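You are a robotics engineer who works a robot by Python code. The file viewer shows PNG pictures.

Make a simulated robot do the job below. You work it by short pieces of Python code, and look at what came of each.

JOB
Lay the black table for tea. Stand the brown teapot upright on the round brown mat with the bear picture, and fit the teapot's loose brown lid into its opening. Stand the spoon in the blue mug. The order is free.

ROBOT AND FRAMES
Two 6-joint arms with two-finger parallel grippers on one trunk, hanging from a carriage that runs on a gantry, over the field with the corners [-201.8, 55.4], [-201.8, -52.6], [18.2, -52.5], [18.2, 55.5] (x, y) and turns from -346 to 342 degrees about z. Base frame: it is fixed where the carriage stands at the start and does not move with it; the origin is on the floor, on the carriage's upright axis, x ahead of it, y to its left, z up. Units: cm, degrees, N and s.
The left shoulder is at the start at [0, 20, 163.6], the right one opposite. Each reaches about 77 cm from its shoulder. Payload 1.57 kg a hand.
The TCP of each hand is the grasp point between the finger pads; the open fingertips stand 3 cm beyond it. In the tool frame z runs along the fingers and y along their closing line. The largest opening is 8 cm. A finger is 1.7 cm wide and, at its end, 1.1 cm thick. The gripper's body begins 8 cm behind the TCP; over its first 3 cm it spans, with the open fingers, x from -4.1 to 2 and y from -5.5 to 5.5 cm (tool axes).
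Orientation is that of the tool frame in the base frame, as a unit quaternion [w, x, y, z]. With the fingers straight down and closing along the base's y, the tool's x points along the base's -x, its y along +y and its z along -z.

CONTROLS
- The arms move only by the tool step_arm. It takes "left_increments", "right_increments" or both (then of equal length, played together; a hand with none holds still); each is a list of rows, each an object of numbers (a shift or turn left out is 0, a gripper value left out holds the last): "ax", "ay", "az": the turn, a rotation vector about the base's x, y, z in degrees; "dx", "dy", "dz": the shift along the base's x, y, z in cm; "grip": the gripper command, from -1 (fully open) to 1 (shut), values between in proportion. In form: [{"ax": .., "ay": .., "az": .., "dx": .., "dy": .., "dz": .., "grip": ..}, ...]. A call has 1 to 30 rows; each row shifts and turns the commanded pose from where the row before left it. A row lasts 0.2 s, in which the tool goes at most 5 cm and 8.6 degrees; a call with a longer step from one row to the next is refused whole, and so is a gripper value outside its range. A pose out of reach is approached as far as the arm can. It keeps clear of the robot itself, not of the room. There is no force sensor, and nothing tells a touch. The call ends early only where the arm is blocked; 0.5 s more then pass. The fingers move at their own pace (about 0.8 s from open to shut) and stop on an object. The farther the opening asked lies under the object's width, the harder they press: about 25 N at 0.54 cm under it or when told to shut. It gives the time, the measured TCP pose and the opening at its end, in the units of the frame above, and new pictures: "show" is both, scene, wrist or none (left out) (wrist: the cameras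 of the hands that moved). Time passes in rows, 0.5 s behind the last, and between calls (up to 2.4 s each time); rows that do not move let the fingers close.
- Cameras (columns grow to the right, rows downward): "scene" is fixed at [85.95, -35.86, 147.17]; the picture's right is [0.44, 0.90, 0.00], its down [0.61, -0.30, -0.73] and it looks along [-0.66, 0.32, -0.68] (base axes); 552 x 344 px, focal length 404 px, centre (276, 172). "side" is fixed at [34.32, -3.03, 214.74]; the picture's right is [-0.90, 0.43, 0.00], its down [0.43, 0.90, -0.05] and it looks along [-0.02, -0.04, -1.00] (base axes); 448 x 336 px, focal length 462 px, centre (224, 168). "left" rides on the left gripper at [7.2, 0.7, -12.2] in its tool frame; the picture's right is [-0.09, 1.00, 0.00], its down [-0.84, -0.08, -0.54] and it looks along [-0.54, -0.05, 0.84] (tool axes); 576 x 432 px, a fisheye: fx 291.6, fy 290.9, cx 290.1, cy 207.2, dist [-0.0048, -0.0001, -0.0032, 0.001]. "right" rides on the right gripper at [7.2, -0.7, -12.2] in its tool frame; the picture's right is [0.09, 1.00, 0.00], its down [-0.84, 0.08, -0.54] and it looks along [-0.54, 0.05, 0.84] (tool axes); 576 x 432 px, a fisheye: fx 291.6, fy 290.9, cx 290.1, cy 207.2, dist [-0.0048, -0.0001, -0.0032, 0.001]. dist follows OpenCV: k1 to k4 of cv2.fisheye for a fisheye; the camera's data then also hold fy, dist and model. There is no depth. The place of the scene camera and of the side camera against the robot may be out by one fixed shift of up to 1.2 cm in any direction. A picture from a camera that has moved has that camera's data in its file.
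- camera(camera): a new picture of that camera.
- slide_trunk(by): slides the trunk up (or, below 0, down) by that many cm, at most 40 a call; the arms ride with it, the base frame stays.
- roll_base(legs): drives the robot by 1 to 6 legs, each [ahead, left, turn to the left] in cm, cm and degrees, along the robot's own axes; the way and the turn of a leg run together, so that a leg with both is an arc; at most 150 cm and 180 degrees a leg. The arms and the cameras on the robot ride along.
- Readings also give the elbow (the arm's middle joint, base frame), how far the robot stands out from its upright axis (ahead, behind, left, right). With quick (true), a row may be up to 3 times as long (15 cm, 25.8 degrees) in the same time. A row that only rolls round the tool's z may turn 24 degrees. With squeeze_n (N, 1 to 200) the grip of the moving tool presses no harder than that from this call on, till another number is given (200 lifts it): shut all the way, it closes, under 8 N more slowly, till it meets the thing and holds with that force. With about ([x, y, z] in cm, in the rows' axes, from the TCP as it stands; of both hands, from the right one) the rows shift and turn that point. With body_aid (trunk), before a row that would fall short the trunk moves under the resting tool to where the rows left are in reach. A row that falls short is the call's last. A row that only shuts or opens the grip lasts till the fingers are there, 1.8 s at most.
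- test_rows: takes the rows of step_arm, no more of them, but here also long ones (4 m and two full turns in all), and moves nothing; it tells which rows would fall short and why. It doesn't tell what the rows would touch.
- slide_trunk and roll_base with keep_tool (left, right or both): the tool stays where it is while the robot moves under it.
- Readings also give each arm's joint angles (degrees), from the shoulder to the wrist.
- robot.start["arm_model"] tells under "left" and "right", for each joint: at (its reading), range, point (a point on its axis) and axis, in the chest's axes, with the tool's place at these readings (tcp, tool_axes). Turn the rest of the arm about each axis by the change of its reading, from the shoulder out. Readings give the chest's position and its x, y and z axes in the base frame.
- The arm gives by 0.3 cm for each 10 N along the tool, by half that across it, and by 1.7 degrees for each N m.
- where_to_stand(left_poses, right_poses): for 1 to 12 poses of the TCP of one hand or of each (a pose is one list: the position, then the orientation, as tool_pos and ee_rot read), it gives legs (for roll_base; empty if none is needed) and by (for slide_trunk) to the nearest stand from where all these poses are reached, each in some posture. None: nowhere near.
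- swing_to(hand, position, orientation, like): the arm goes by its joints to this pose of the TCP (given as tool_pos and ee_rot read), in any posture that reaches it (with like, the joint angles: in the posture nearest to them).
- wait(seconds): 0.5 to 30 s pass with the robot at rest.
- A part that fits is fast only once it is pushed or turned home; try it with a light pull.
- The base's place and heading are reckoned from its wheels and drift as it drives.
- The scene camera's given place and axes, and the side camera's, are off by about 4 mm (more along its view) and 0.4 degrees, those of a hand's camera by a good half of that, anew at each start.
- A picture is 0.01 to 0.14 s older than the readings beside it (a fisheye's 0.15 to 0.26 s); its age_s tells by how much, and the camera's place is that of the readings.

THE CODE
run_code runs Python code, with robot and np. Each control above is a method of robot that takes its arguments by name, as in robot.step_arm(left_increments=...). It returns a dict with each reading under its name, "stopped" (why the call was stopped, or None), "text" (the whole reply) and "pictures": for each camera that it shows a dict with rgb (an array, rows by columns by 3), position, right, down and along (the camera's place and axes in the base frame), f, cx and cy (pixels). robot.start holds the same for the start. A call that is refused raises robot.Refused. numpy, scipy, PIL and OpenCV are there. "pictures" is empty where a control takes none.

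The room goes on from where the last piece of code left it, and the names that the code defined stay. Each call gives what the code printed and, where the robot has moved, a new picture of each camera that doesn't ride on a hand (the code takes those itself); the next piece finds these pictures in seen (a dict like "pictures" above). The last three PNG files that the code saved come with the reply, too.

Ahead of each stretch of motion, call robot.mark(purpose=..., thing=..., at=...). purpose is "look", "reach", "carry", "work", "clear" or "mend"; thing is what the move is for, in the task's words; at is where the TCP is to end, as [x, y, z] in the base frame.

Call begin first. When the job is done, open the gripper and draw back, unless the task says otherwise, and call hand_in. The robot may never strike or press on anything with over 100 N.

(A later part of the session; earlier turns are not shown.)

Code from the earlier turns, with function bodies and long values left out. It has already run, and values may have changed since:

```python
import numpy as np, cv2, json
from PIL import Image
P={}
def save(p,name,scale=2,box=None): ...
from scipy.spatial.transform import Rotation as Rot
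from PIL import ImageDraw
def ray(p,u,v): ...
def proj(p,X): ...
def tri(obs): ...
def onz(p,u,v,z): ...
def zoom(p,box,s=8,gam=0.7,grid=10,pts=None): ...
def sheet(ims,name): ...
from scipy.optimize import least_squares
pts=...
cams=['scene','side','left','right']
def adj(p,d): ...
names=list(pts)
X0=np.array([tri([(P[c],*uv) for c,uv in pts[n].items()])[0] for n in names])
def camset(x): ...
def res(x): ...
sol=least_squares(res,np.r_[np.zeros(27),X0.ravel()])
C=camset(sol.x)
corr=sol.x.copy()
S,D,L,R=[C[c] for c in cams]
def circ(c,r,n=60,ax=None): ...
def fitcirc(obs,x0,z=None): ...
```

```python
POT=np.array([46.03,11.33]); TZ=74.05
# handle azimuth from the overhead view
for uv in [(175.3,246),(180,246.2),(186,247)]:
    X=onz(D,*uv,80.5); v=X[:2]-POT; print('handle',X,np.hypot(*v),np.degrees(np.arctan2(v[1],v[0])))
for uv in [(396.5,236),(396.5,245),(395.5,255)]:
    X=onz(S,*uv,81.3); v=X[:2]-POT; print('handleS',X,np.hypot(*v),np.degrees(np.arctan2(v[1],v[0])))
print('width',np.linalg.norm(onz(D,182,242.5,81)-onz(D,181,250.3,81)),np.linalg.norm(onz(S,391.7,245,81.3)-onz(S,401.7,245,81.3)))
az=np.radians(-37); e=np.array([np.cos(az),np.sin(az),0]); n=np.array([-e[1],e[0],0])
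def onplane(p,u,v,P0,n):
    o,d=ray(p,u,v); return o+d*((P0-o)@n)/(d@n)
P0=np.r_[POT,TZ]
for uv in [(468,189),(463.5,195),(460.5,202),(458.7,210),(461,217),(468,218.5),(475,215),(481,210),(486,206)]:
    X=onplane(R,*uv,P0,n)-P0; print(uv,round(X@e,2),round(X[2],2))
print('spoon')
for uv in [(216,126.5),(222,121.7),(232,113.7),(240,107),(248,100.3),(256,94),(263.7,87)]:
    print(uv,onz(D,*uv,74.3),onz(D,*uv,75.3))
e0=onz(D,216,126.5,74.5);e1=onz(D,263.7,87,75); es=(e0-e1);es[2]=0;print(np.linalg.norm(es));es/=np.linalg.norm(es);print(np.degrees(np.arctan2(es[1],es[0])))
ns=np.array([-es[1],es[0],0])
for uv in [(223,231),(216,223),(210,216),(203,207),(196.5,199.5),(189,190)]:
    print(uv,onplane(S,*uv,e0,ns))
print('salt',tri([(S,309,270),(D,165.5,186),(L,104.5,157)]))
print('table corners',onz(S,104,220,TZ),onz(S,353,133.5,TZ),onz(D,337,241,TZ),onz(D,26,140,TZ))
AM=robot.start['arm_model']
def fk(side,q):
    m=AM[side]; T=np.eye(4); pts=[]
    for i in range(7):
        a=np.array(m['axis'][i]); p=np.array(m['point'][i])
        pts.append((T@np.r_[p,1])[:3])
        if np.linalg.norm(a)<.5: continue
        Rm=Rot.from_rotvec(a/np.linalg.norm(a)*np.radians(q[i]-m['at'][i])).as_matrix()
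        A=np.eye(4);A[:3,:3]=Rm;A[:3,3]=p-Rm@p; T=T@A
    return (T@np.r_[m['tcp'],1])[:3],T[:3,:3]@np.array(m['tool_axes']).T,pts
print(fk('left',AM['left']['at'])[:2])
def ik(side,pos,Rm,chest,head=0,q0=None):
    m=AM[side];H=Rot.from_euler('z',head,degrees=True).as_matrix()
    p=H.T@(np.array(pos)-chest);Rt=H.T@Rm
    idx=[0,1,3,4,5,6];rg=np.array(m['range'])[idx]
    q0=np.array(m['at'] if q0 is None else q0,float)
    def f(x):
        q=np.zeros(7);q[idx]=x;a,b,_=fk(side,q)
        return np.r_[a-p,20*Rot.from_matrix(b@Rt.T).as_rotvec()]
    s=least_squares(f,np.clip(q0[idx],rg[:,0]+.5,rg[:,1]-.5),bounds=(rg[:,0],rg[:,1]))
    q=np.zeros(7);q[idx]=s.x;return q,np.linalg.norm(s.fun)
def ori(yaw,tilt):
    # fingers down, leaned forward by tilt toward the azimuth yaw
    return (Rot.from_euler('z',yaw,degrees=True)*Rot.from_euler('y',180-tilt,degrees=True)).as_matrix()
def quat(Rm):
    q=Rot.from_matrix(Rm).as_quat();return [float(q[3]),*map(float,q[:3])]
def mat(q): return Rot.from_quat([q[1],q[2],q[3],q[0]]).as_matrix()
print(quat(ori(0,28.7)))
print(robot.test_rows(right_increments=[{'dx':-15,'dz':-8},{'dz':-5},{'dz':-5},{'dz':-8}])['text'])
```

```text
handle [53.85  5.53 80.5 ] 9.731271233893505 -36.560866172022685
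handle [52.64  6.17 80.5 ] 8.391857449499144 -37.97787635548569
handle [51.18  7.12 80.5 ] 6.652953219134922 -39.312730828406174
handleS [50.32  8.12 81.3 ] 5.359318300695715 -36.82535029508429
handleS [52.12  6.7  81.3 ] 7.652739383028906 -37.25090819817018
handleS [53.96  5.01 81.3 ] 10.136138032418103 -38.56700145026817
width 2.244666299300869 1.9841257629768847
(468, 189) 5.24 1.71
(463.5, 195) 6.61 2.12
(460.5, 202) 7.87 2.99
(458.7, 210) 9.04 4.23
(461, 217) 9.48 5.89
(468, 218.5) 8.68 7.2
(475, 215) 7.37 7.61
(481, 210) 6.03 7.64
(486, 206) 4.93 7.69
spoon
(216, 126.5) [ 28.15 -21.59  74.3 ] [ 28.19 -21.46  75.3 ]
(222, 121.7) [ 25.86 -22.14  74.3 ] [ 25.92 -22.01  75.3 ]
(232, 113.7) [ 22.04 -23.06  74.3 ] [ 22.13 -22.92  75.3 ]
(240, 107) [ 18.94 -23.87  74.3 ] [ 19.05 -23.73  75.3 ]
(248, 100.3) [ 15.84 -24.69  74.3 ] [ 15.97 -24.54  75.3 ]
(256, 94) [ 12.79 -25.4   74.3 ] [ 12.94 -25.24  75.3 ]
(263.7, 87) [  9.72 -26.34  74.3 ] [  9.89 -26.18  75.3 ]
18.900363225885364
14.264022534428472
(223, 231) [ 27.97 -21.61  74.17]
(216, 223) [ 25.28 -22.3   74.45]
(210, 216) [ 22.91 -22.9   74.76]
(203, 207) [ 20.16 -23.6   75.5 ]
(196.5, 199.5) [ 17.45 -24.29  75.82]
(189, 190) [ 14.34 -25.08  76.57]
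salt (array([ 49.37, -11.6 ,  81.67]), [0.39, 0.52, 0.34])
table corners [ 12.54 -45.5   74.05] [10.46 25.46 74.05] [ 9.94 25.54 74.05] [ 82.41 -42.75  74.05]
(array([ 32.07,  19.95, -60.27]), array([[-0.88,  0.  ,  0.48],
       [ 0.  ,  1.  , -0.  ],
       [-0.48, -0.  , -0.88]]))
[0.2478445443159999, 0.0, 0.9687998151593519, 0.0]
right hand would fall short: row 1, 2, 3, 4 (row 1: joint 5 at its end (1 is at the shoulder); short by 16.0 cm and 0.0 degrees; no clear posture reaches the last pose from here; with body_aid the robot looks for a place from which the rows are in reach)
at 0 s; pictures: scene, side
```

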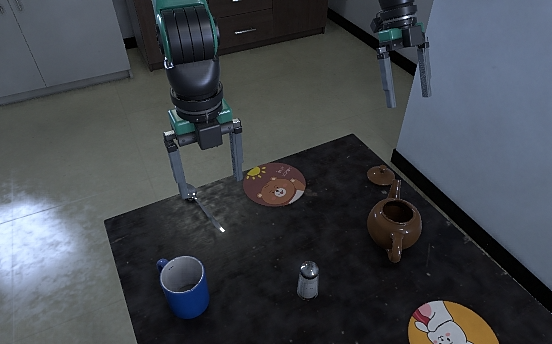

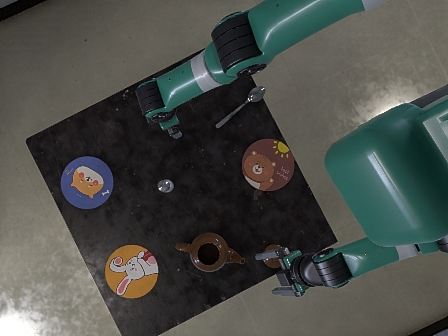

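```python
from scipy.spatial.transform import Slerp
from scipy.interpolate import PchipInterpolator
st=robot.start
def upd(r,show=True):
    global st; st=r
    if show:
        print('t',r['time_s'],'stopped',r['stopped'])
        for s in('left','right'):
            print(s,r[s+'_tool_pos'],r[s+'_ee_rot'],'w',r[s+'_grip_width'],r[s+'_joint angles'])
        print('chest',r['chest position'],'base',r['robot x, y, heading'])
    return r
def pose(s): return np.array(st[s+'_tool_pos'],float),mat(st[s+'_ee_rot'])
def head(): 
    a=st['chest axes'][0]; return np.degrees(np.arctan2(a[1],a[0]))
def rows_from(ps,grips=None):
    rows=[]
    for i in range(1,len(ps)):
        d=ps[i][0]-ps[i-1][0]; a=np.degrees(Rot.from_matrix(ps[i][1]@ps[i-1][1].T).as_rotvec())
        r=dict(dx=float(d[0]),dy=float(d[1]),dz=float(d[2]),ax=float(a[0]),ay=float(a[1]),az=float(a[2]))
        if grips is not None: r['grip']=float(grips[i-1])
        rows.append(r)
    return rows
def ease(n,k=.3):
    t=(np.arange(n)+.5)/n; v=np.minimum(1,np.minimum(t,1-t)/k); v=np.maximum(v,.15); s=np.r_[0,np.cumsum(v)]; return s/s[-1]
def path(wps,n=None,vmax=4.,wmax=7.5):
    # smooth path through poses
    R0=wps[0][1]; rv=np.array([Rot.from_matrix(w[1]@R0.T).as_rotvec() for w in wps]); pp=np.array([w[0] for w in wps])
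    seg=np.maximum(np.linalg.norm(np.diff(pp,axis=0),axis=1)/vmax,np.degrees(np.linalg.norm(np.diff(rv,axis=0),axis=1))/wmax)+1e-6
    u=np.r_[0,np.cumsum(seg)]
    if n is None: n=max(2,int(np.ceil(u[-1]/.7)))
    f=PchipInterpolator(u/u[-1],np.c_[pp,rv]); X=f(ease(n))
    return [(x[:3],Rot.from_rotvec(x[3:]).as_matrix()@R0) for x in X]
def jpath(s,q1,n,q0=None):
    q0=np.array(st[s+'_joint angles']) if q0 is None else q0
    H=Rot.from_euler('z',head(),degrees=True).as_matrix(); out=[]
    for t in ease(n):
        a,b,_=fk(s,q0+(q1-q0)*t); out.append((H@a+st['chest position'],H@b))
    dp=pose(s)[0]-out[0][0]
    return [(p+dp*(1-t),r) for (p,r),t in zip(out,ease(n))]
def g(w): return 1-w/4
def mx(rows): return max(np.linalg.norm([r['dx'],r['dy'],r['dz']]) for r in rows),max(np.linalg.norm([r['ax'],r['ay'],r['az']]) for r in rows)
ch=np.array(st['chest position'])
qr,e_=ik('right',[22.4,-23.0,93.3],ori(14.3,0),ch);print(qr,e_)
ql=np.array([0,-9,0,98,0,-46,0.]);print(fk('left',ql)[0]+ch)
rr=rows_from(jpath('right',qr,8),np.linspace(-1,g(3.6),9)[1:]); rl=rows_from(jpath('left',ql,8))
print(mx(rr),mx(rl))
print(robot.test_rows(right_increments=rr,left_increments=rl)['text'])
# later stand
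for (bx,by,h) in [(5.5,6.6,-35),(8,6,-30),(7,8,-40)]:
    print(bx,by,h)
    for nm,p,Rm in [('pot',[52.1,6.7,78.75],ori(-37.5,10)),('potup',[52.1,6.7,83],ori(-37.5,10)),('mat',[18.87+7.6*np.cos(np.radians(-60)),-4.36+7.6*np.sin(np.radians(-60)),79],ori(-60,10)),('lid',[29.15,21.25,79.8],ori(-10,0)),('lidon',[18.87,-4.36,88.3],ori(-70,0))]:
        ok=[cz for cz in np.arange(130,164,1.) if ik('left',p,Rm,np.array([bx,by,cz]),h)[1]<.05]
        print('  ',nm,(min(ok),max(ok)) if ok else None, ik('left',p,Rm,np.array([bx,by,np.mean(ok) if ok else 145]),h)[0])
```

```text
[  7.9    7.36   0.    41.44   0.   -48.79 -22.19] 2.5225618720212774e-12
[ 37.3   20.03 112.77]
(np.float64(3.4121969717281675), np.float64(2.52176532472955)) (np.float64(1.9277153013437311), np.float64(2.5235611883900955))
right hand would fall short: row 5, 6, 7 (row 5: joint 3 at its end (1 is at the shoulder); short by 2.3 cm and 2.0 degrees; another posture of the arm reaches the last pose; with body_aid the robot looks for a place from which the rows are in reach)
5.5 6.6 -35
   pot (np.float64(141.0), np.float64(142.0)) [ 11.61  26.43   0.    32.64   3.2  -49.41 -15.98]
   potup (np.float64(145.0), np.float64(146.0)) [ 11.61  25.55   0.    35.05   3.13 -50.94 -15.87]
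   mat (np.float64(143.0), np.float64(145.0)) [-47.95  17.49   0.    41.58  -5.07 -49.96  25.91]
   lid (np.float64(149.0), np.float64(155.0)) [ 27.1   -9.25   0.    53.13   0.   -43.88  -2.09]
   lidon (np.float64(156.0), np.float64(157.0)) [-50.97  15.15   0.    36.06   0.   -51.21  15.97]
8 6 -30
   pot (np.float64(141.0), np.float64(143.0)) [  5.4   24.64   0.    34.43   2.93 -49.35 -14.62]
   potup (np.float64(146.0), np.float64(147.0)) [  5.4   25.58   0.    31.89   3.   -47.76 -14.73]
   mat (np.float64(143.0), np.float64(145.0)) [-54.92  18.22   0.    40.35  -5.51 -49.62  28.17]
   lid (np.float64(149.0), np.float64(155.0)) [ 19.7  -10.92   0.    54.55   0.   -43.64   0.3 ]
   lidon (np.float64(156.0), np.float64(157.0)) [-58.15  16.17   0.    34.33   0.   -50.49  18.15]
7 8 -40
   pot (np.float64(142.0), np.float64(144.0)) [ 14.03  21.25   0.    37.45   2.64 -48.93 -13.1 ]
   potup (np.float64(146.0), np.float64(148.0)) [ 14.03  20.53   0.    39.49   2.59 -50.24 -13.02]
   mat (np.float64(143.0), np.float64(145.0)) [-48.35  17.88   0.    40.93  -6.16 -50.15  31.94]
   lid (np.float64(148.0), np.float64(155.0)) [ 27.69 -15.     0.    59.65   0.   -44.66   2.31]
   lidon (np.float64(156.0), np.float64(157.0)) [-51.98  16.19   0.    34.28   0.   -50.48  21.98]
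at 0 s; pictures: scene, side
```

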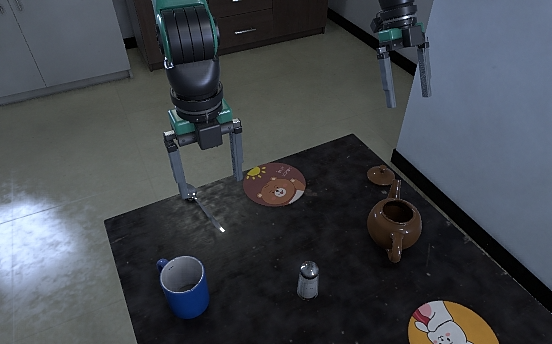

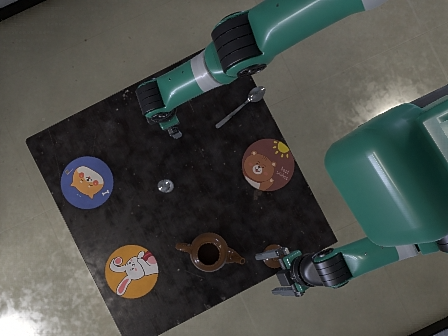

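```python
def jpath2(s,qs,n):
    qs=np.array([st[s+'_joint angles']]+list(qs),float); u=np.linspace(0,1,len(qs))
    f=PchipInterpolator(u,qs); H=Rot.from_euler('z',head(),degrees=True).as_matrix(); out=[]
    for t in ease(n):
        a,b,_=fk(s,f(t)); out.append((H@a+st['chest position'],H@b))
    dp=pose(s)[0]-out[0][0]; dr=Rot.from_matrix(pose(s)[1]@out[0][1].T).as_rotvec()
    return [(p+dp*(1-t),Rot.from_rotvec(dr*(1-t)).as_matrix()@r) for (p,r),t in zip(out,ease(n))]
for qm in ([7.5,20,0,38,0,-50,-14],[7.5,22,0,34,0,-50,-14],[7.5,18,0,42,0,-50,-14]):
    rr=rows_from(jpath2('right',[qm,qr],8),np.linspace(-1,g(3.6),9)[1:])
    print(qm,mx(rr),robot.test_rows(right_increments=rr,left_increments=rl)['text'])
```

```text
[7.5, 20, 0, 38, 0, -50, -14] (np.float64(4.89184851269856), np.float64(4.271645581471719)) every row is in reach
[7.5, 22, 0, 34, 0, -50, -14] (np.float64(4.438998143955145), np.float64(3.4212474285668493)) right hand would fall short: row 4, 5, 6, 7 (row 4: joint 3 at its end (1 is at the shoulder); short by 2.2 cm and 2.0 degrees; another posture of the arm reaches the last pose; with body_aid the robot looks for a place from which the rows are in reach)
[7.5, 18, 0, 42, 0, -50, -14] (np.float64(5.788676161657164), np.float64(5.300115395223341)) right hand would fall short: row 3, 4, 5, 6, 7, 8 (row 3: joint 3 at its end (1 is at the shoulder); short by 1.1 cm and 5.0 degrees; another posture of the arm reaches the last pose; with body_aid the robot looks for a place from which the rows are in reach)
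at 0 s; pictures: scene, side
```

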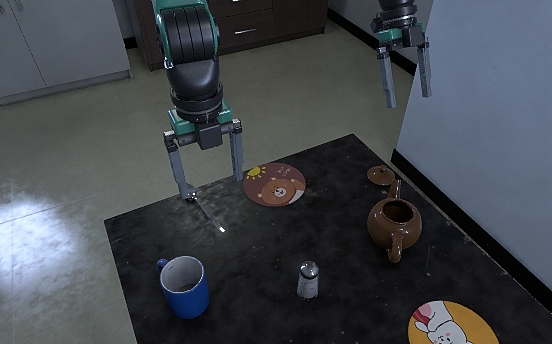

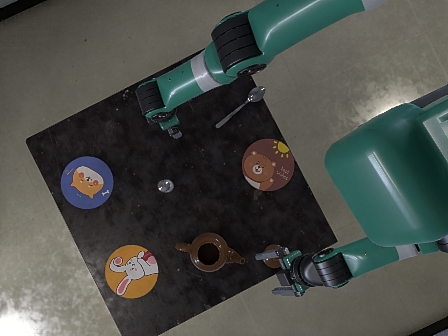

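```python
def mk(q1,q2,n2=6):
    s='right';H=np.eye(3);ch=np.array(st['chest position'])
    qs=np.array([st[s+'_joint angles'],q1,q2,qr],float)
    f=PchipInterpolator([0,1,4,8],qs); out=[]
    for t in range(9):
        a,b,_=fk(s,f(t)); out.append((a+ch,b))
    dp=pose(s)[0]-out[0][0]
    return [(p+dp*(1-t/8),r) for t,(p,r) in enumerate(out)]
cands={}
for q1 in ([7,32,0,26,0,-54.5,-8],[7,31,0,28,0,-54.5,-8],[7,30,0,30,0,-54.5,-8]):
  for q2 in ([7.5,16,0,40,0,-51,-15],[7.5,15,0,43,0,-51,-15]):
    rr=rows_from(mk(q1,q2),np.linspace(-1,g(3.6),9)[1:]); cands[(q1[3],q2[3])]=rr
    print(q1,q2,np.round(mx(rr),1),robot.test_rows(right_increments=rr,left_increments=rl)['text'][:70])
```

```text
[7, 32, 0, 26, 0, -54.5, -8] [7.5, 16, 0, 40, 0, -51, -15] [3.2 3.6] every row is in reach
[7, 32, 0, 26, 0, -54.5, -8] [7.5, 15, 0, 43, 0, -51, -15] [3.4 3.6] every row is in reach
[7, 31, 0, 28, 0, -54.5, -8] [7.5, 16, 0, 40, 0, -51, -15] [3.1 4.6] every row is in reach
[7, 31, 0, 28, 0, -54.5, -8] [7.5, 15, 0, 43, 0, -51, -15] [3.4 4.6] every row is in reach
[7, 30, 0, 30, 0, -54.5, -8] [7.5, 16, 0, 40, 0, -51, -15] [3.3 5.6] every row is in reach
[7, 30, 0, 30, 0, -54.5, -8] [7.5, 15, 0, 43, 0, -51, -15] [3.3 5.6] every row is in reach
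at 0 s; pictures: scene, side
```

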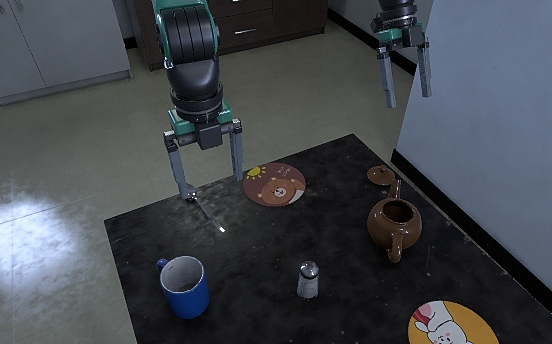

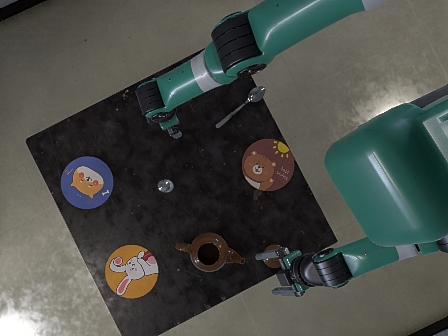

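```python
robot.mark(purpose='reach',thing='spoon',at=[22.4,-23.0,77.2])
upd(robot.step_arm(right_increments=cands[(28,40)],left_increments=rl))
def hand(c):
    p=robot.camera(camera=c)['pictures'][c]; return p
R1=hand('right'); L1=hand('left')
save(R1,'a.png',2); 
sheet([zoom(R1,(220,0,380,200),6)],'b.png')
```

```text
t 2.1 stopped None
left [37.26, 19.87, 112.8] [0.366, -0.001, 0.931, 0.001] w 7.98 [-0.1, -9.0, 0.0, 97.4, -0.1, -45.4, 0.1]
right [22.43, -23.0, 93.35] [0.002, -0.123, 0.992, 0.002] w 3.62 [8.0, 8.0, 0.0, 39.6, 0.3, -47.5, -22.3]
chest [-0.14, -0.11, 163.69] base [0.3, -0.08, 0.1]
at 2 s; pictures: scene, side, a.png, b.png
```

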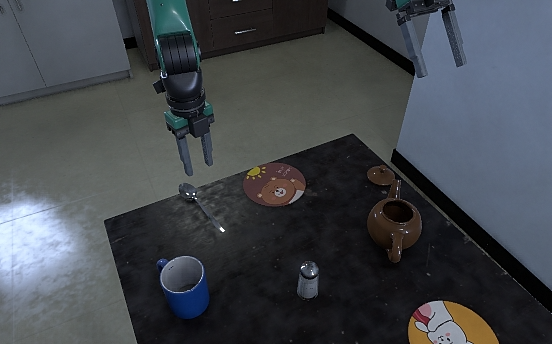

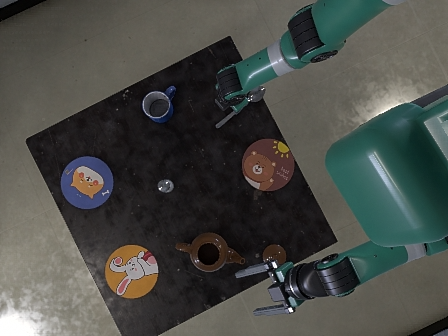

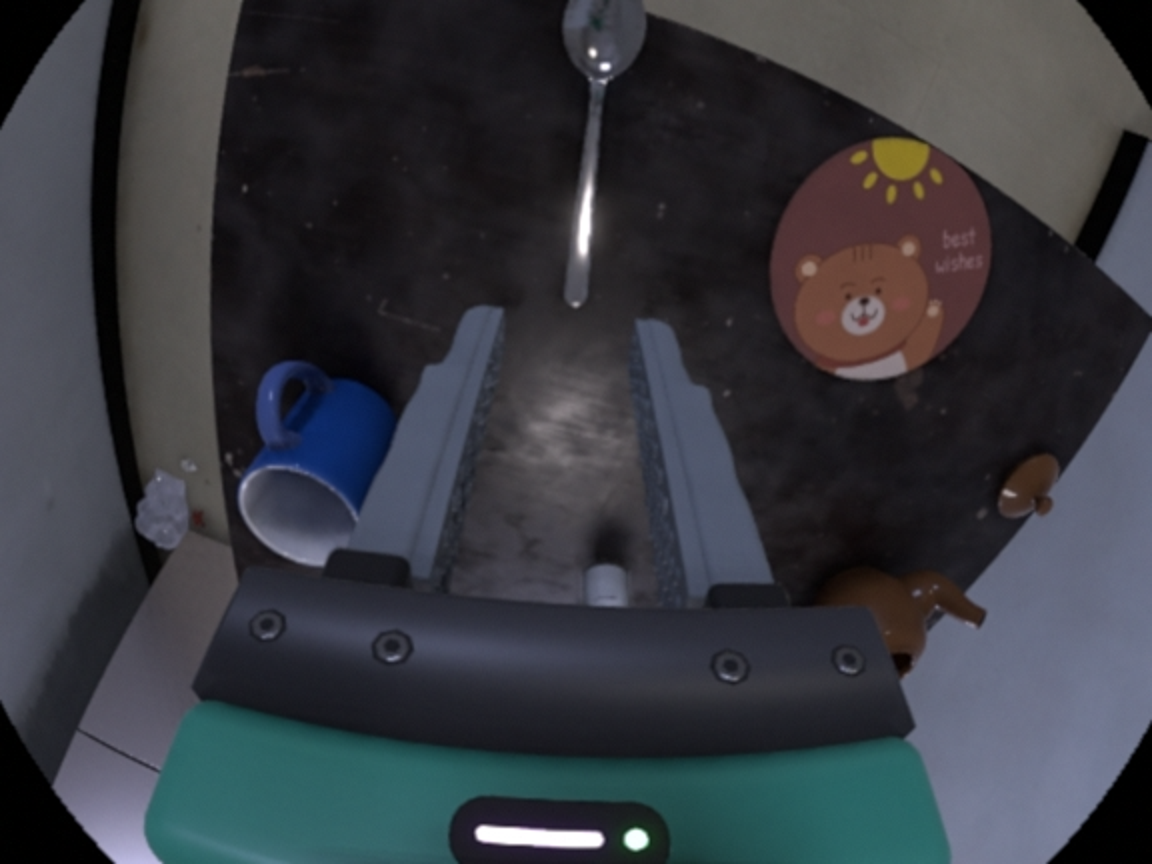

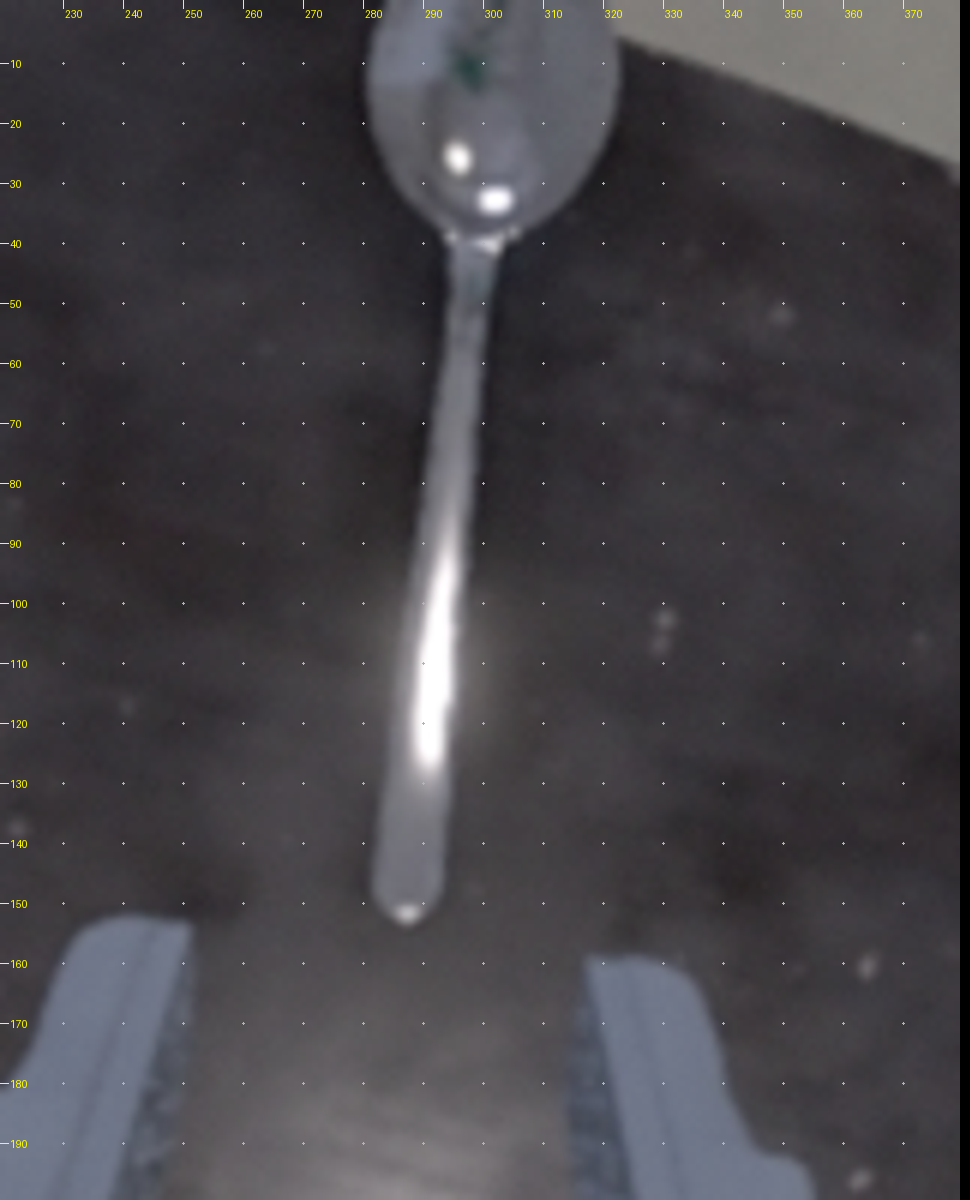

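```python
def mkfix(p0,d):
    B=np.array([p0['right'],p0['down'],p0['along']]); dl=np.r_[B@d[:3],B@d[3:6]]
    def fix(p):
        B2=np.array([p['right'],p['down'],p['along']]); return adj(p,np.r_[B2.T@dl[:3],B2.T@dl[3:]])
    return fix
fixR=mkfix(P['right'],corr[18:24]); fixL=mkfix(P['left'],corr[12:18])
for nm,(a,b) in {'raw':(P['right'],R1),'fix':(R,fixR(R1))}.items():
    print(nm)
    print('A',tri([(a,396,52.5),(b,364,160.5)]),'B',tri([(a,387,19),(b,363,196)]) , 'L',tri([(a,236,44),(b,190,155)]),'nose',tri([(a,439.3,4),(b,432.3,150.5)]),'end',tri([(a,320,22.3),(b,287.2,153.2)]))
    print('tips',proj(b,[pose('right')[0]+pose('right')[1]@[x,y,3] for x in(.85,0) for y in(-1.81,1.81)]))
b=fixR(R1)
print(proj(b,[[30.78,-10.43,74.06],[26.2,-12.49,74.05],[21.66,-4.94,74.22]]))
for uv,z in [((287.5,145),74.3),((291,110),74.7),((296.3,60),75.3),((301.5,12),75.2)]: print(onz(b,*uv,z))
print('width',onz(b,281.5,145,74.3)-onz(b,293.5,145,74.3),onz(b,286,110,74.7)-onz(b,296,110,74.7),onz(b,280.5,12,75.2)-onz(b,323,12,75.2))
S1=adj(seen['scene'],np.r_[corr[:3]+corr[24:27],corr[3:6]]);D1=adj(seen['side'],np.r_[corr[6:9]+corr[24:27],corr[9:12]])
fixS=lambda p:adj(p,np.r_[corr[:3]+corr[24:27],corr[3:6]]); fixD=lambda p:adj(p,np.r_[corr[6:9]+corr[24:27],corr[9:12]])
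tp,tR=pose('right')
tips=np.array([tp+tR@[x,y,3] for x in(-.85,.85) for y in(-2.9,-1.81,1.81,2.9)])
sheet([zoom(S1,(165,130,240,240),8,pts=[tips]),zoom(b,(170,80,450,220),4)],'a.png')
sheet([zoom(D1,(130,75,190,135),8,pts=[circ([41.37,-33.58,83.61],3.76)]),zoom(D1,(170,220,300,280),8,pts=[circ([46.04,11.32,83.06],3.05),circ([29.15,21.23,74.91],3.6)])],'b.png')
```

```text
raw
A (array([30.36, -5.64, 58.58]), [0.55, 0.55]) B (array([ 26.73, -14.43,  81.14]), [0.45, 0.45]) L (array([ 32.16, -32.96,  72.87]), [0.08, 0.08]) nose (array([21.05, -4.39, 73.06]), [0.17, 0.17]) end (array([ 28.08, -21.59,  73.17]), [0.14, 0.14])
tips [[261.46 157.66]
 [325.39 163.1 ]
 [260.76 171.17]
 [323.24 176.34]]
fix
A (array([30.62, -5.33, 58.43]), [0.55, 0.55]) B (array([ 26.93, -14.22,  81.08]), [0.46, 0.46]) L (array([ 32.36, -32.79,  72.73]), [0.07, 0.07]) nose (array([21.27, -4.11, 72.98]), [0.18, 0.18]) end (array([ 28.29, -21.38,  73.05]), [0.14, 0.14])
tips [[259.72 154.79]
 [324.02 160.09]
 [259.08 168.42]
 [321.91 173.45]]
[[360.17 199.68]
 [361.61 164.39]
 [428.68 154.31]]
[ 26.82 -21.7   74.3 ]
[ 22.71 -22.73  74.7 ]
[ 17.36 -24.06  75.3 ]
[ 12.46 -25.26  75.2 ]
width [ 0.45 -1.28  0.  ] [ 0.35 -1.01  0.  ] [ 1.43 -3.86  0.  ]
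at 2 s; pictures: a.png, b.png
```

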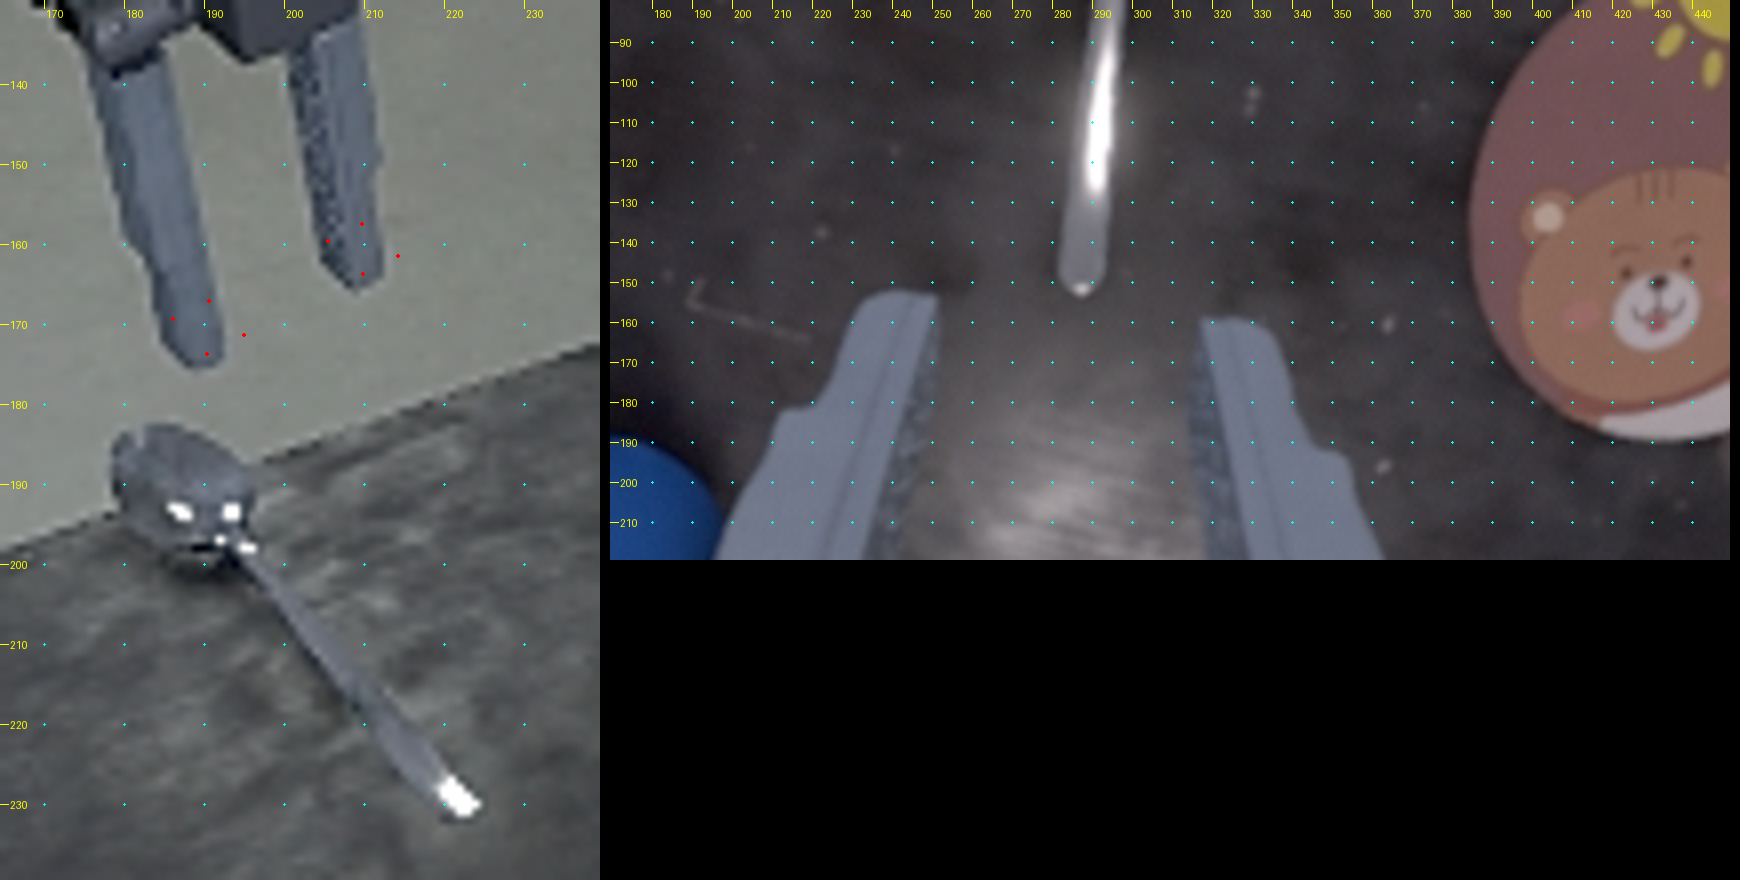

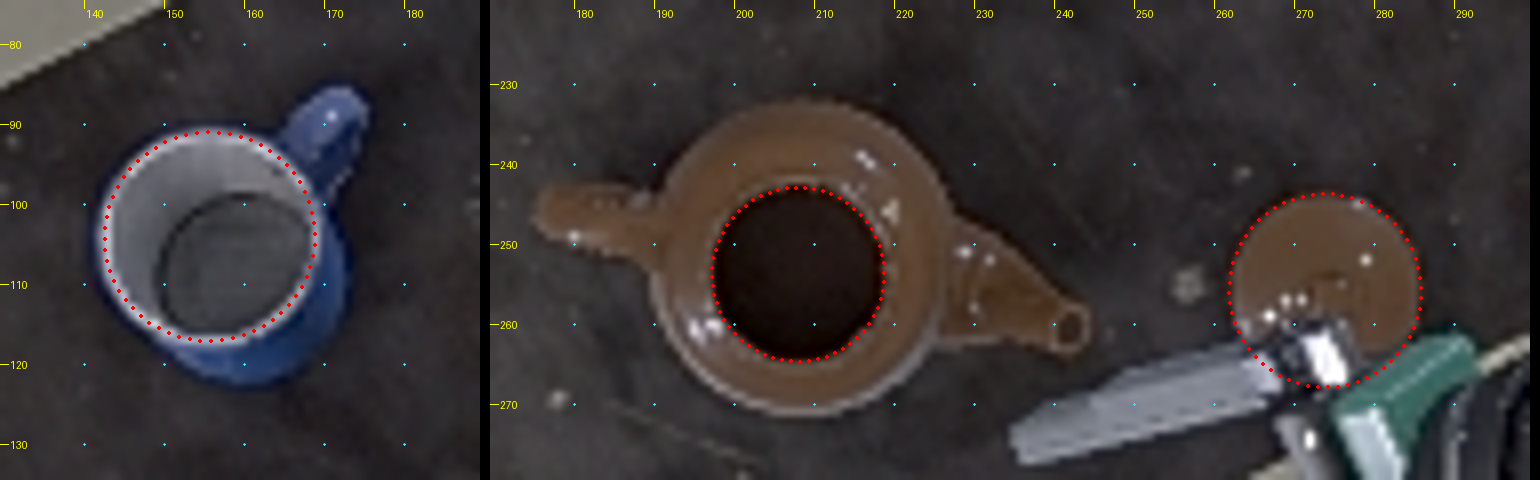

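```python
views=[dict(cam='right',p=P['right'],tp=np.array(robot.start['right_tool_pos']),tR=mat(robot.start['right_ee_rot']),w=8.0),
       dict(cam='left',p=P['left'],tp=np.array(robot.start['left_tool_pos']),tR=mat(robot.start['left_ee_rot']),w=7.98),
       dict(cam='right',p=R1,tp=pose('right')[0],tR=pose('right')[1],w=3.62),
       dict(cam='left',p=L1,tp=pose('left')[0],tR=pose('left')[1],w=7.98)]
S1raw,D1raw=seen['scene'],seen['side']
upd(robot.slide_trunk(by=-12))
R2=hand('right'); L2=hand('left')
views+= [dict(cam='right',p=R2,tp=pose('right')[0],tR=pose('right')[1],w=3.62),dict(cam='left',p=L2,tp=pose('left')[0],tR=pose('left')[1],w=7.98)]
save(R2,'a.png',2)
def ortho(p,z,x0=8,x1=84,y0=-48,y1=28,res=.08):
    xs=np.arange(x0,x1,res);ys=np.arange(y0,y1,res);XX,YY=np.meshgrid(xs,ys,indexing='ij')
    uv=proj(p,np.c_[XX.ravel(),YY.ravel(),np.full(XX.size,z)]).reshape(*XX.shape,2).astype(np.float32)
    return cv2.remap(np.asarray(p['rgb']),uv[...,0],uv[...,1],cv2.INTER_CUBIC)
def gm(a,gam=.6): return Image.fromarray(((a/255.)**gam*255).astype(np.uint8))
sheet([gm(ortho(p,73.5,8,50,-46,10)) for p in(R1,R2)],'b.png')
sheet([zoom(P['right'],(190,135,250,195),6),zoom(P['right'],(375,145,435,205),6),zoom(P['left'],(185,145,245,205),6),zoom(P['left'],(345,135,405,195),6)],'c.png')
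```

```text
t 4.2 stopped None
left [37.3, 19.91, 100.93] [0.366, 0.0, 0.931, 0.001] w 7.98 [-0.1, -9.0, 0.0, 97.7, -0.2, -45.6, 0.2]
right [22.51, -22.95, 81.23] [0.002, -0.123, 0.992, 0.001] w 3.62 [8.0, 7.9, 0.0, 40.0, 0.3, -47.7, -22.2]
chest [-0.03, -0.02, 151.56] base [0.3, -0.08, 0.1]
at 4 s; pictures: scene, side, a.png, b.png, c.png
```

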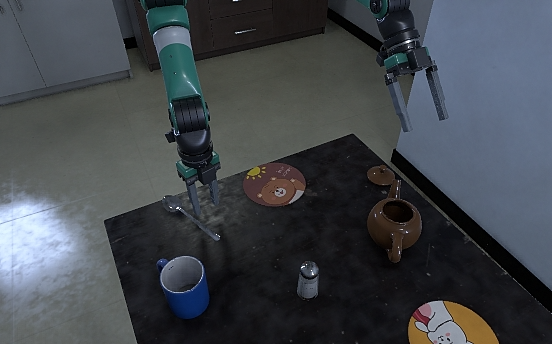

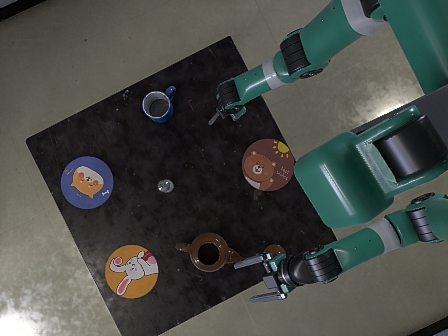

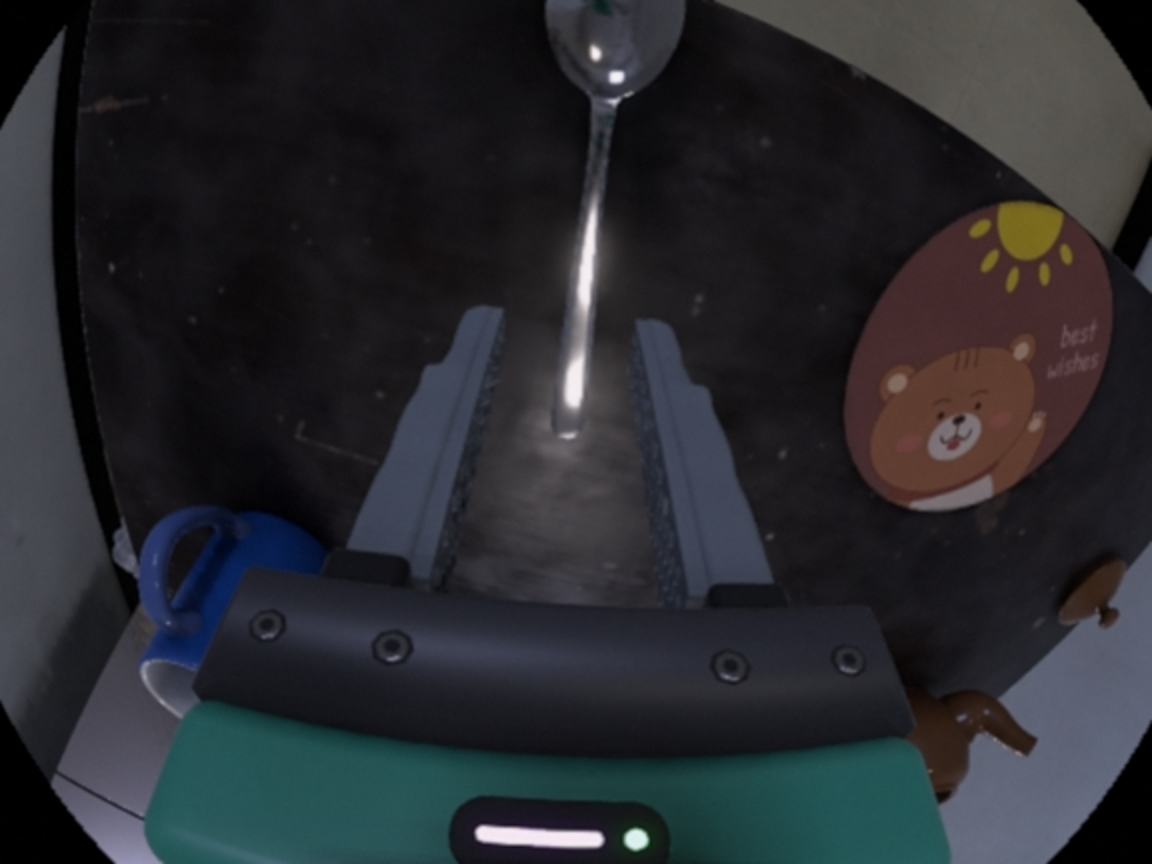

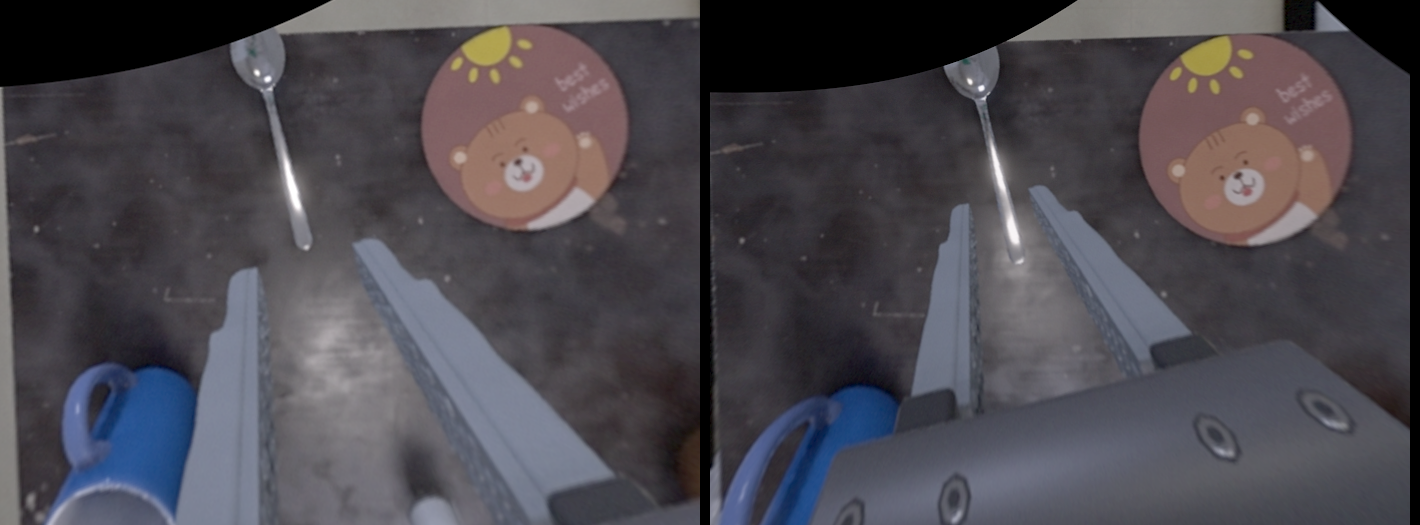

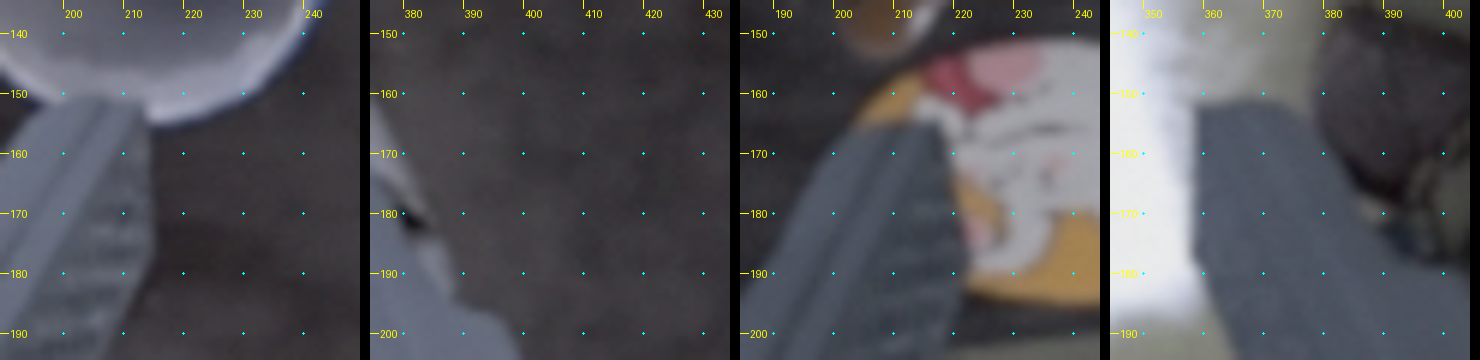

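```python
S2raw=robot.camera(camera='scene')['pictures']['scene'];D2raw=robot.camera(camera='side')['pictures']['side']
R2b=hand('right')
print(R1['position'],R2['position'],R2b['position'],R1['age_s'],R2['age_s'],R2b['age_s'])
sheet([zoom(S1raw,(150,150,260,250),7),zoom(S2raw,(150,150,260,250),7)],'a.png')
sheet([zoom(D1raw,(190,60,290,150),7),zoom(D2raw,(190,60,290,150),7)],'b.png')
sheet([gm(np.asarray(R2['rgb'])),gm(np.asarray(R2b['rgb']))],'c.png')
```

```text
[ 15.43 -25.63 105.38] [ 15.56 -25.42  93.44] [ 15.57 -25.42  93.43] 0.245 0.238 0.235
at 5 s; pictures: a.png, b.png, c.png
```

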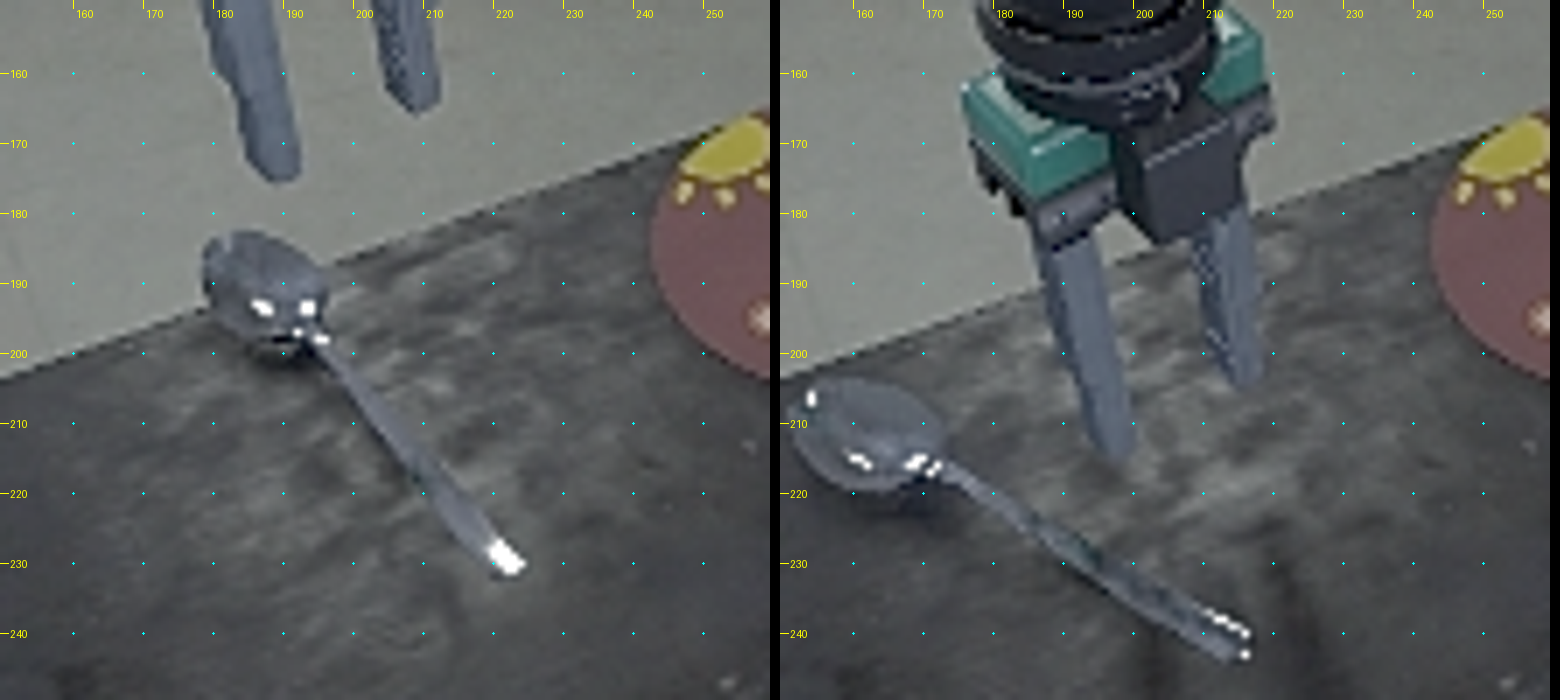

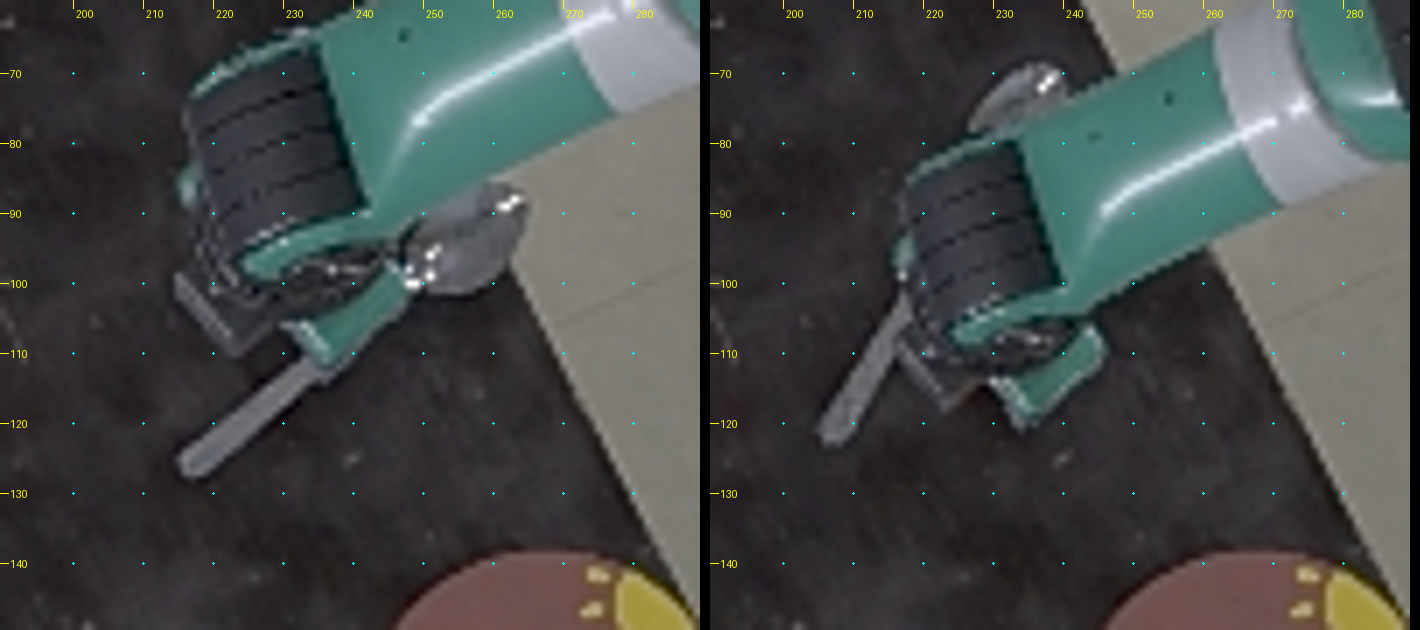

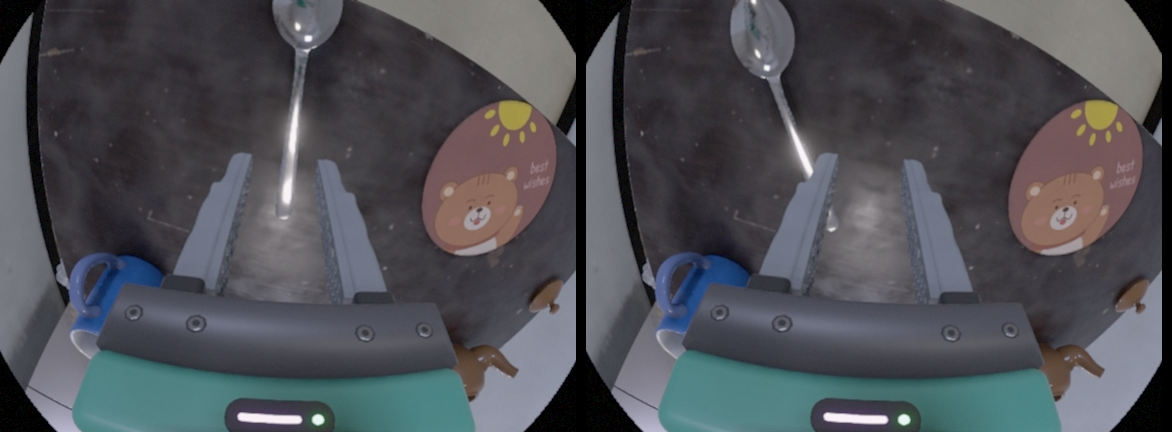

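```python
S3raw=robot.camera(camera='scene')['pictures']['scene'];D3raw=robot.camera(camera='side')['pictures']['side']
r_=robot.camera(camera='right'); R3=r_['pictures']['right']; print(r_['time_s'])
sheet([zoom(S3raw,(140,170,240,260),8),zoom(D3raw,(190,55,260,135),8)],'a.png')
sheet([zoom(R3,(130,0,290,245),5),zoom(R2b,(130,0,290,245),5)],'b.png')
d=np.abs(np.asarray(S3raw['rgb']).astype(int)-np.asarray(S1raw['rgb'])).sum(2); d2=np.abs(np.asarray(S3raw['rgb']).astype(int)-np.asarray(S2raw['rgb'])).sum(2)
Image.fromarray(np.clip(np.hstack([d,d2])*2,0,255).astype(np.uint8)).save('c.png')
```

```text
Traceback (most recent call last):
  File "code13", line 2, in <module>
    r_=robot.camera(camera='right'); R3=r_['pictures']['right']; print(r_['time_s'])
                                                                       ~~^^^^^^^^^^
KeyError: 'time_s'
at 5 s; pictures: none, as the robot has not moved
```

```python
sheet([zoom(S3raw,(140,170,240,260),8),zoom(D3raw,(190,55,260,135),8)],'a.png')
sheet([zoom(R3,(130,0,290,245),5),zoom(R2b,(130,0,290,245),5)],'b.png')
d=np.abs(np.asarray(S3raw['rgb']).astype(int)-np.asarray(S1raw['rgb'])).sum(2); d2=np.abs(np.asarray(S3raw['rgb']).astype(int)-np.asarray(S2raw['rgb'])).sum(2)
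Image.fromarray(np.clip(np.hstack([d,d2])*2,0,255).astype(np.uint8)).save('c.png')
```

```text
at 5 s; pictures: a.png, b.png, c.png
```

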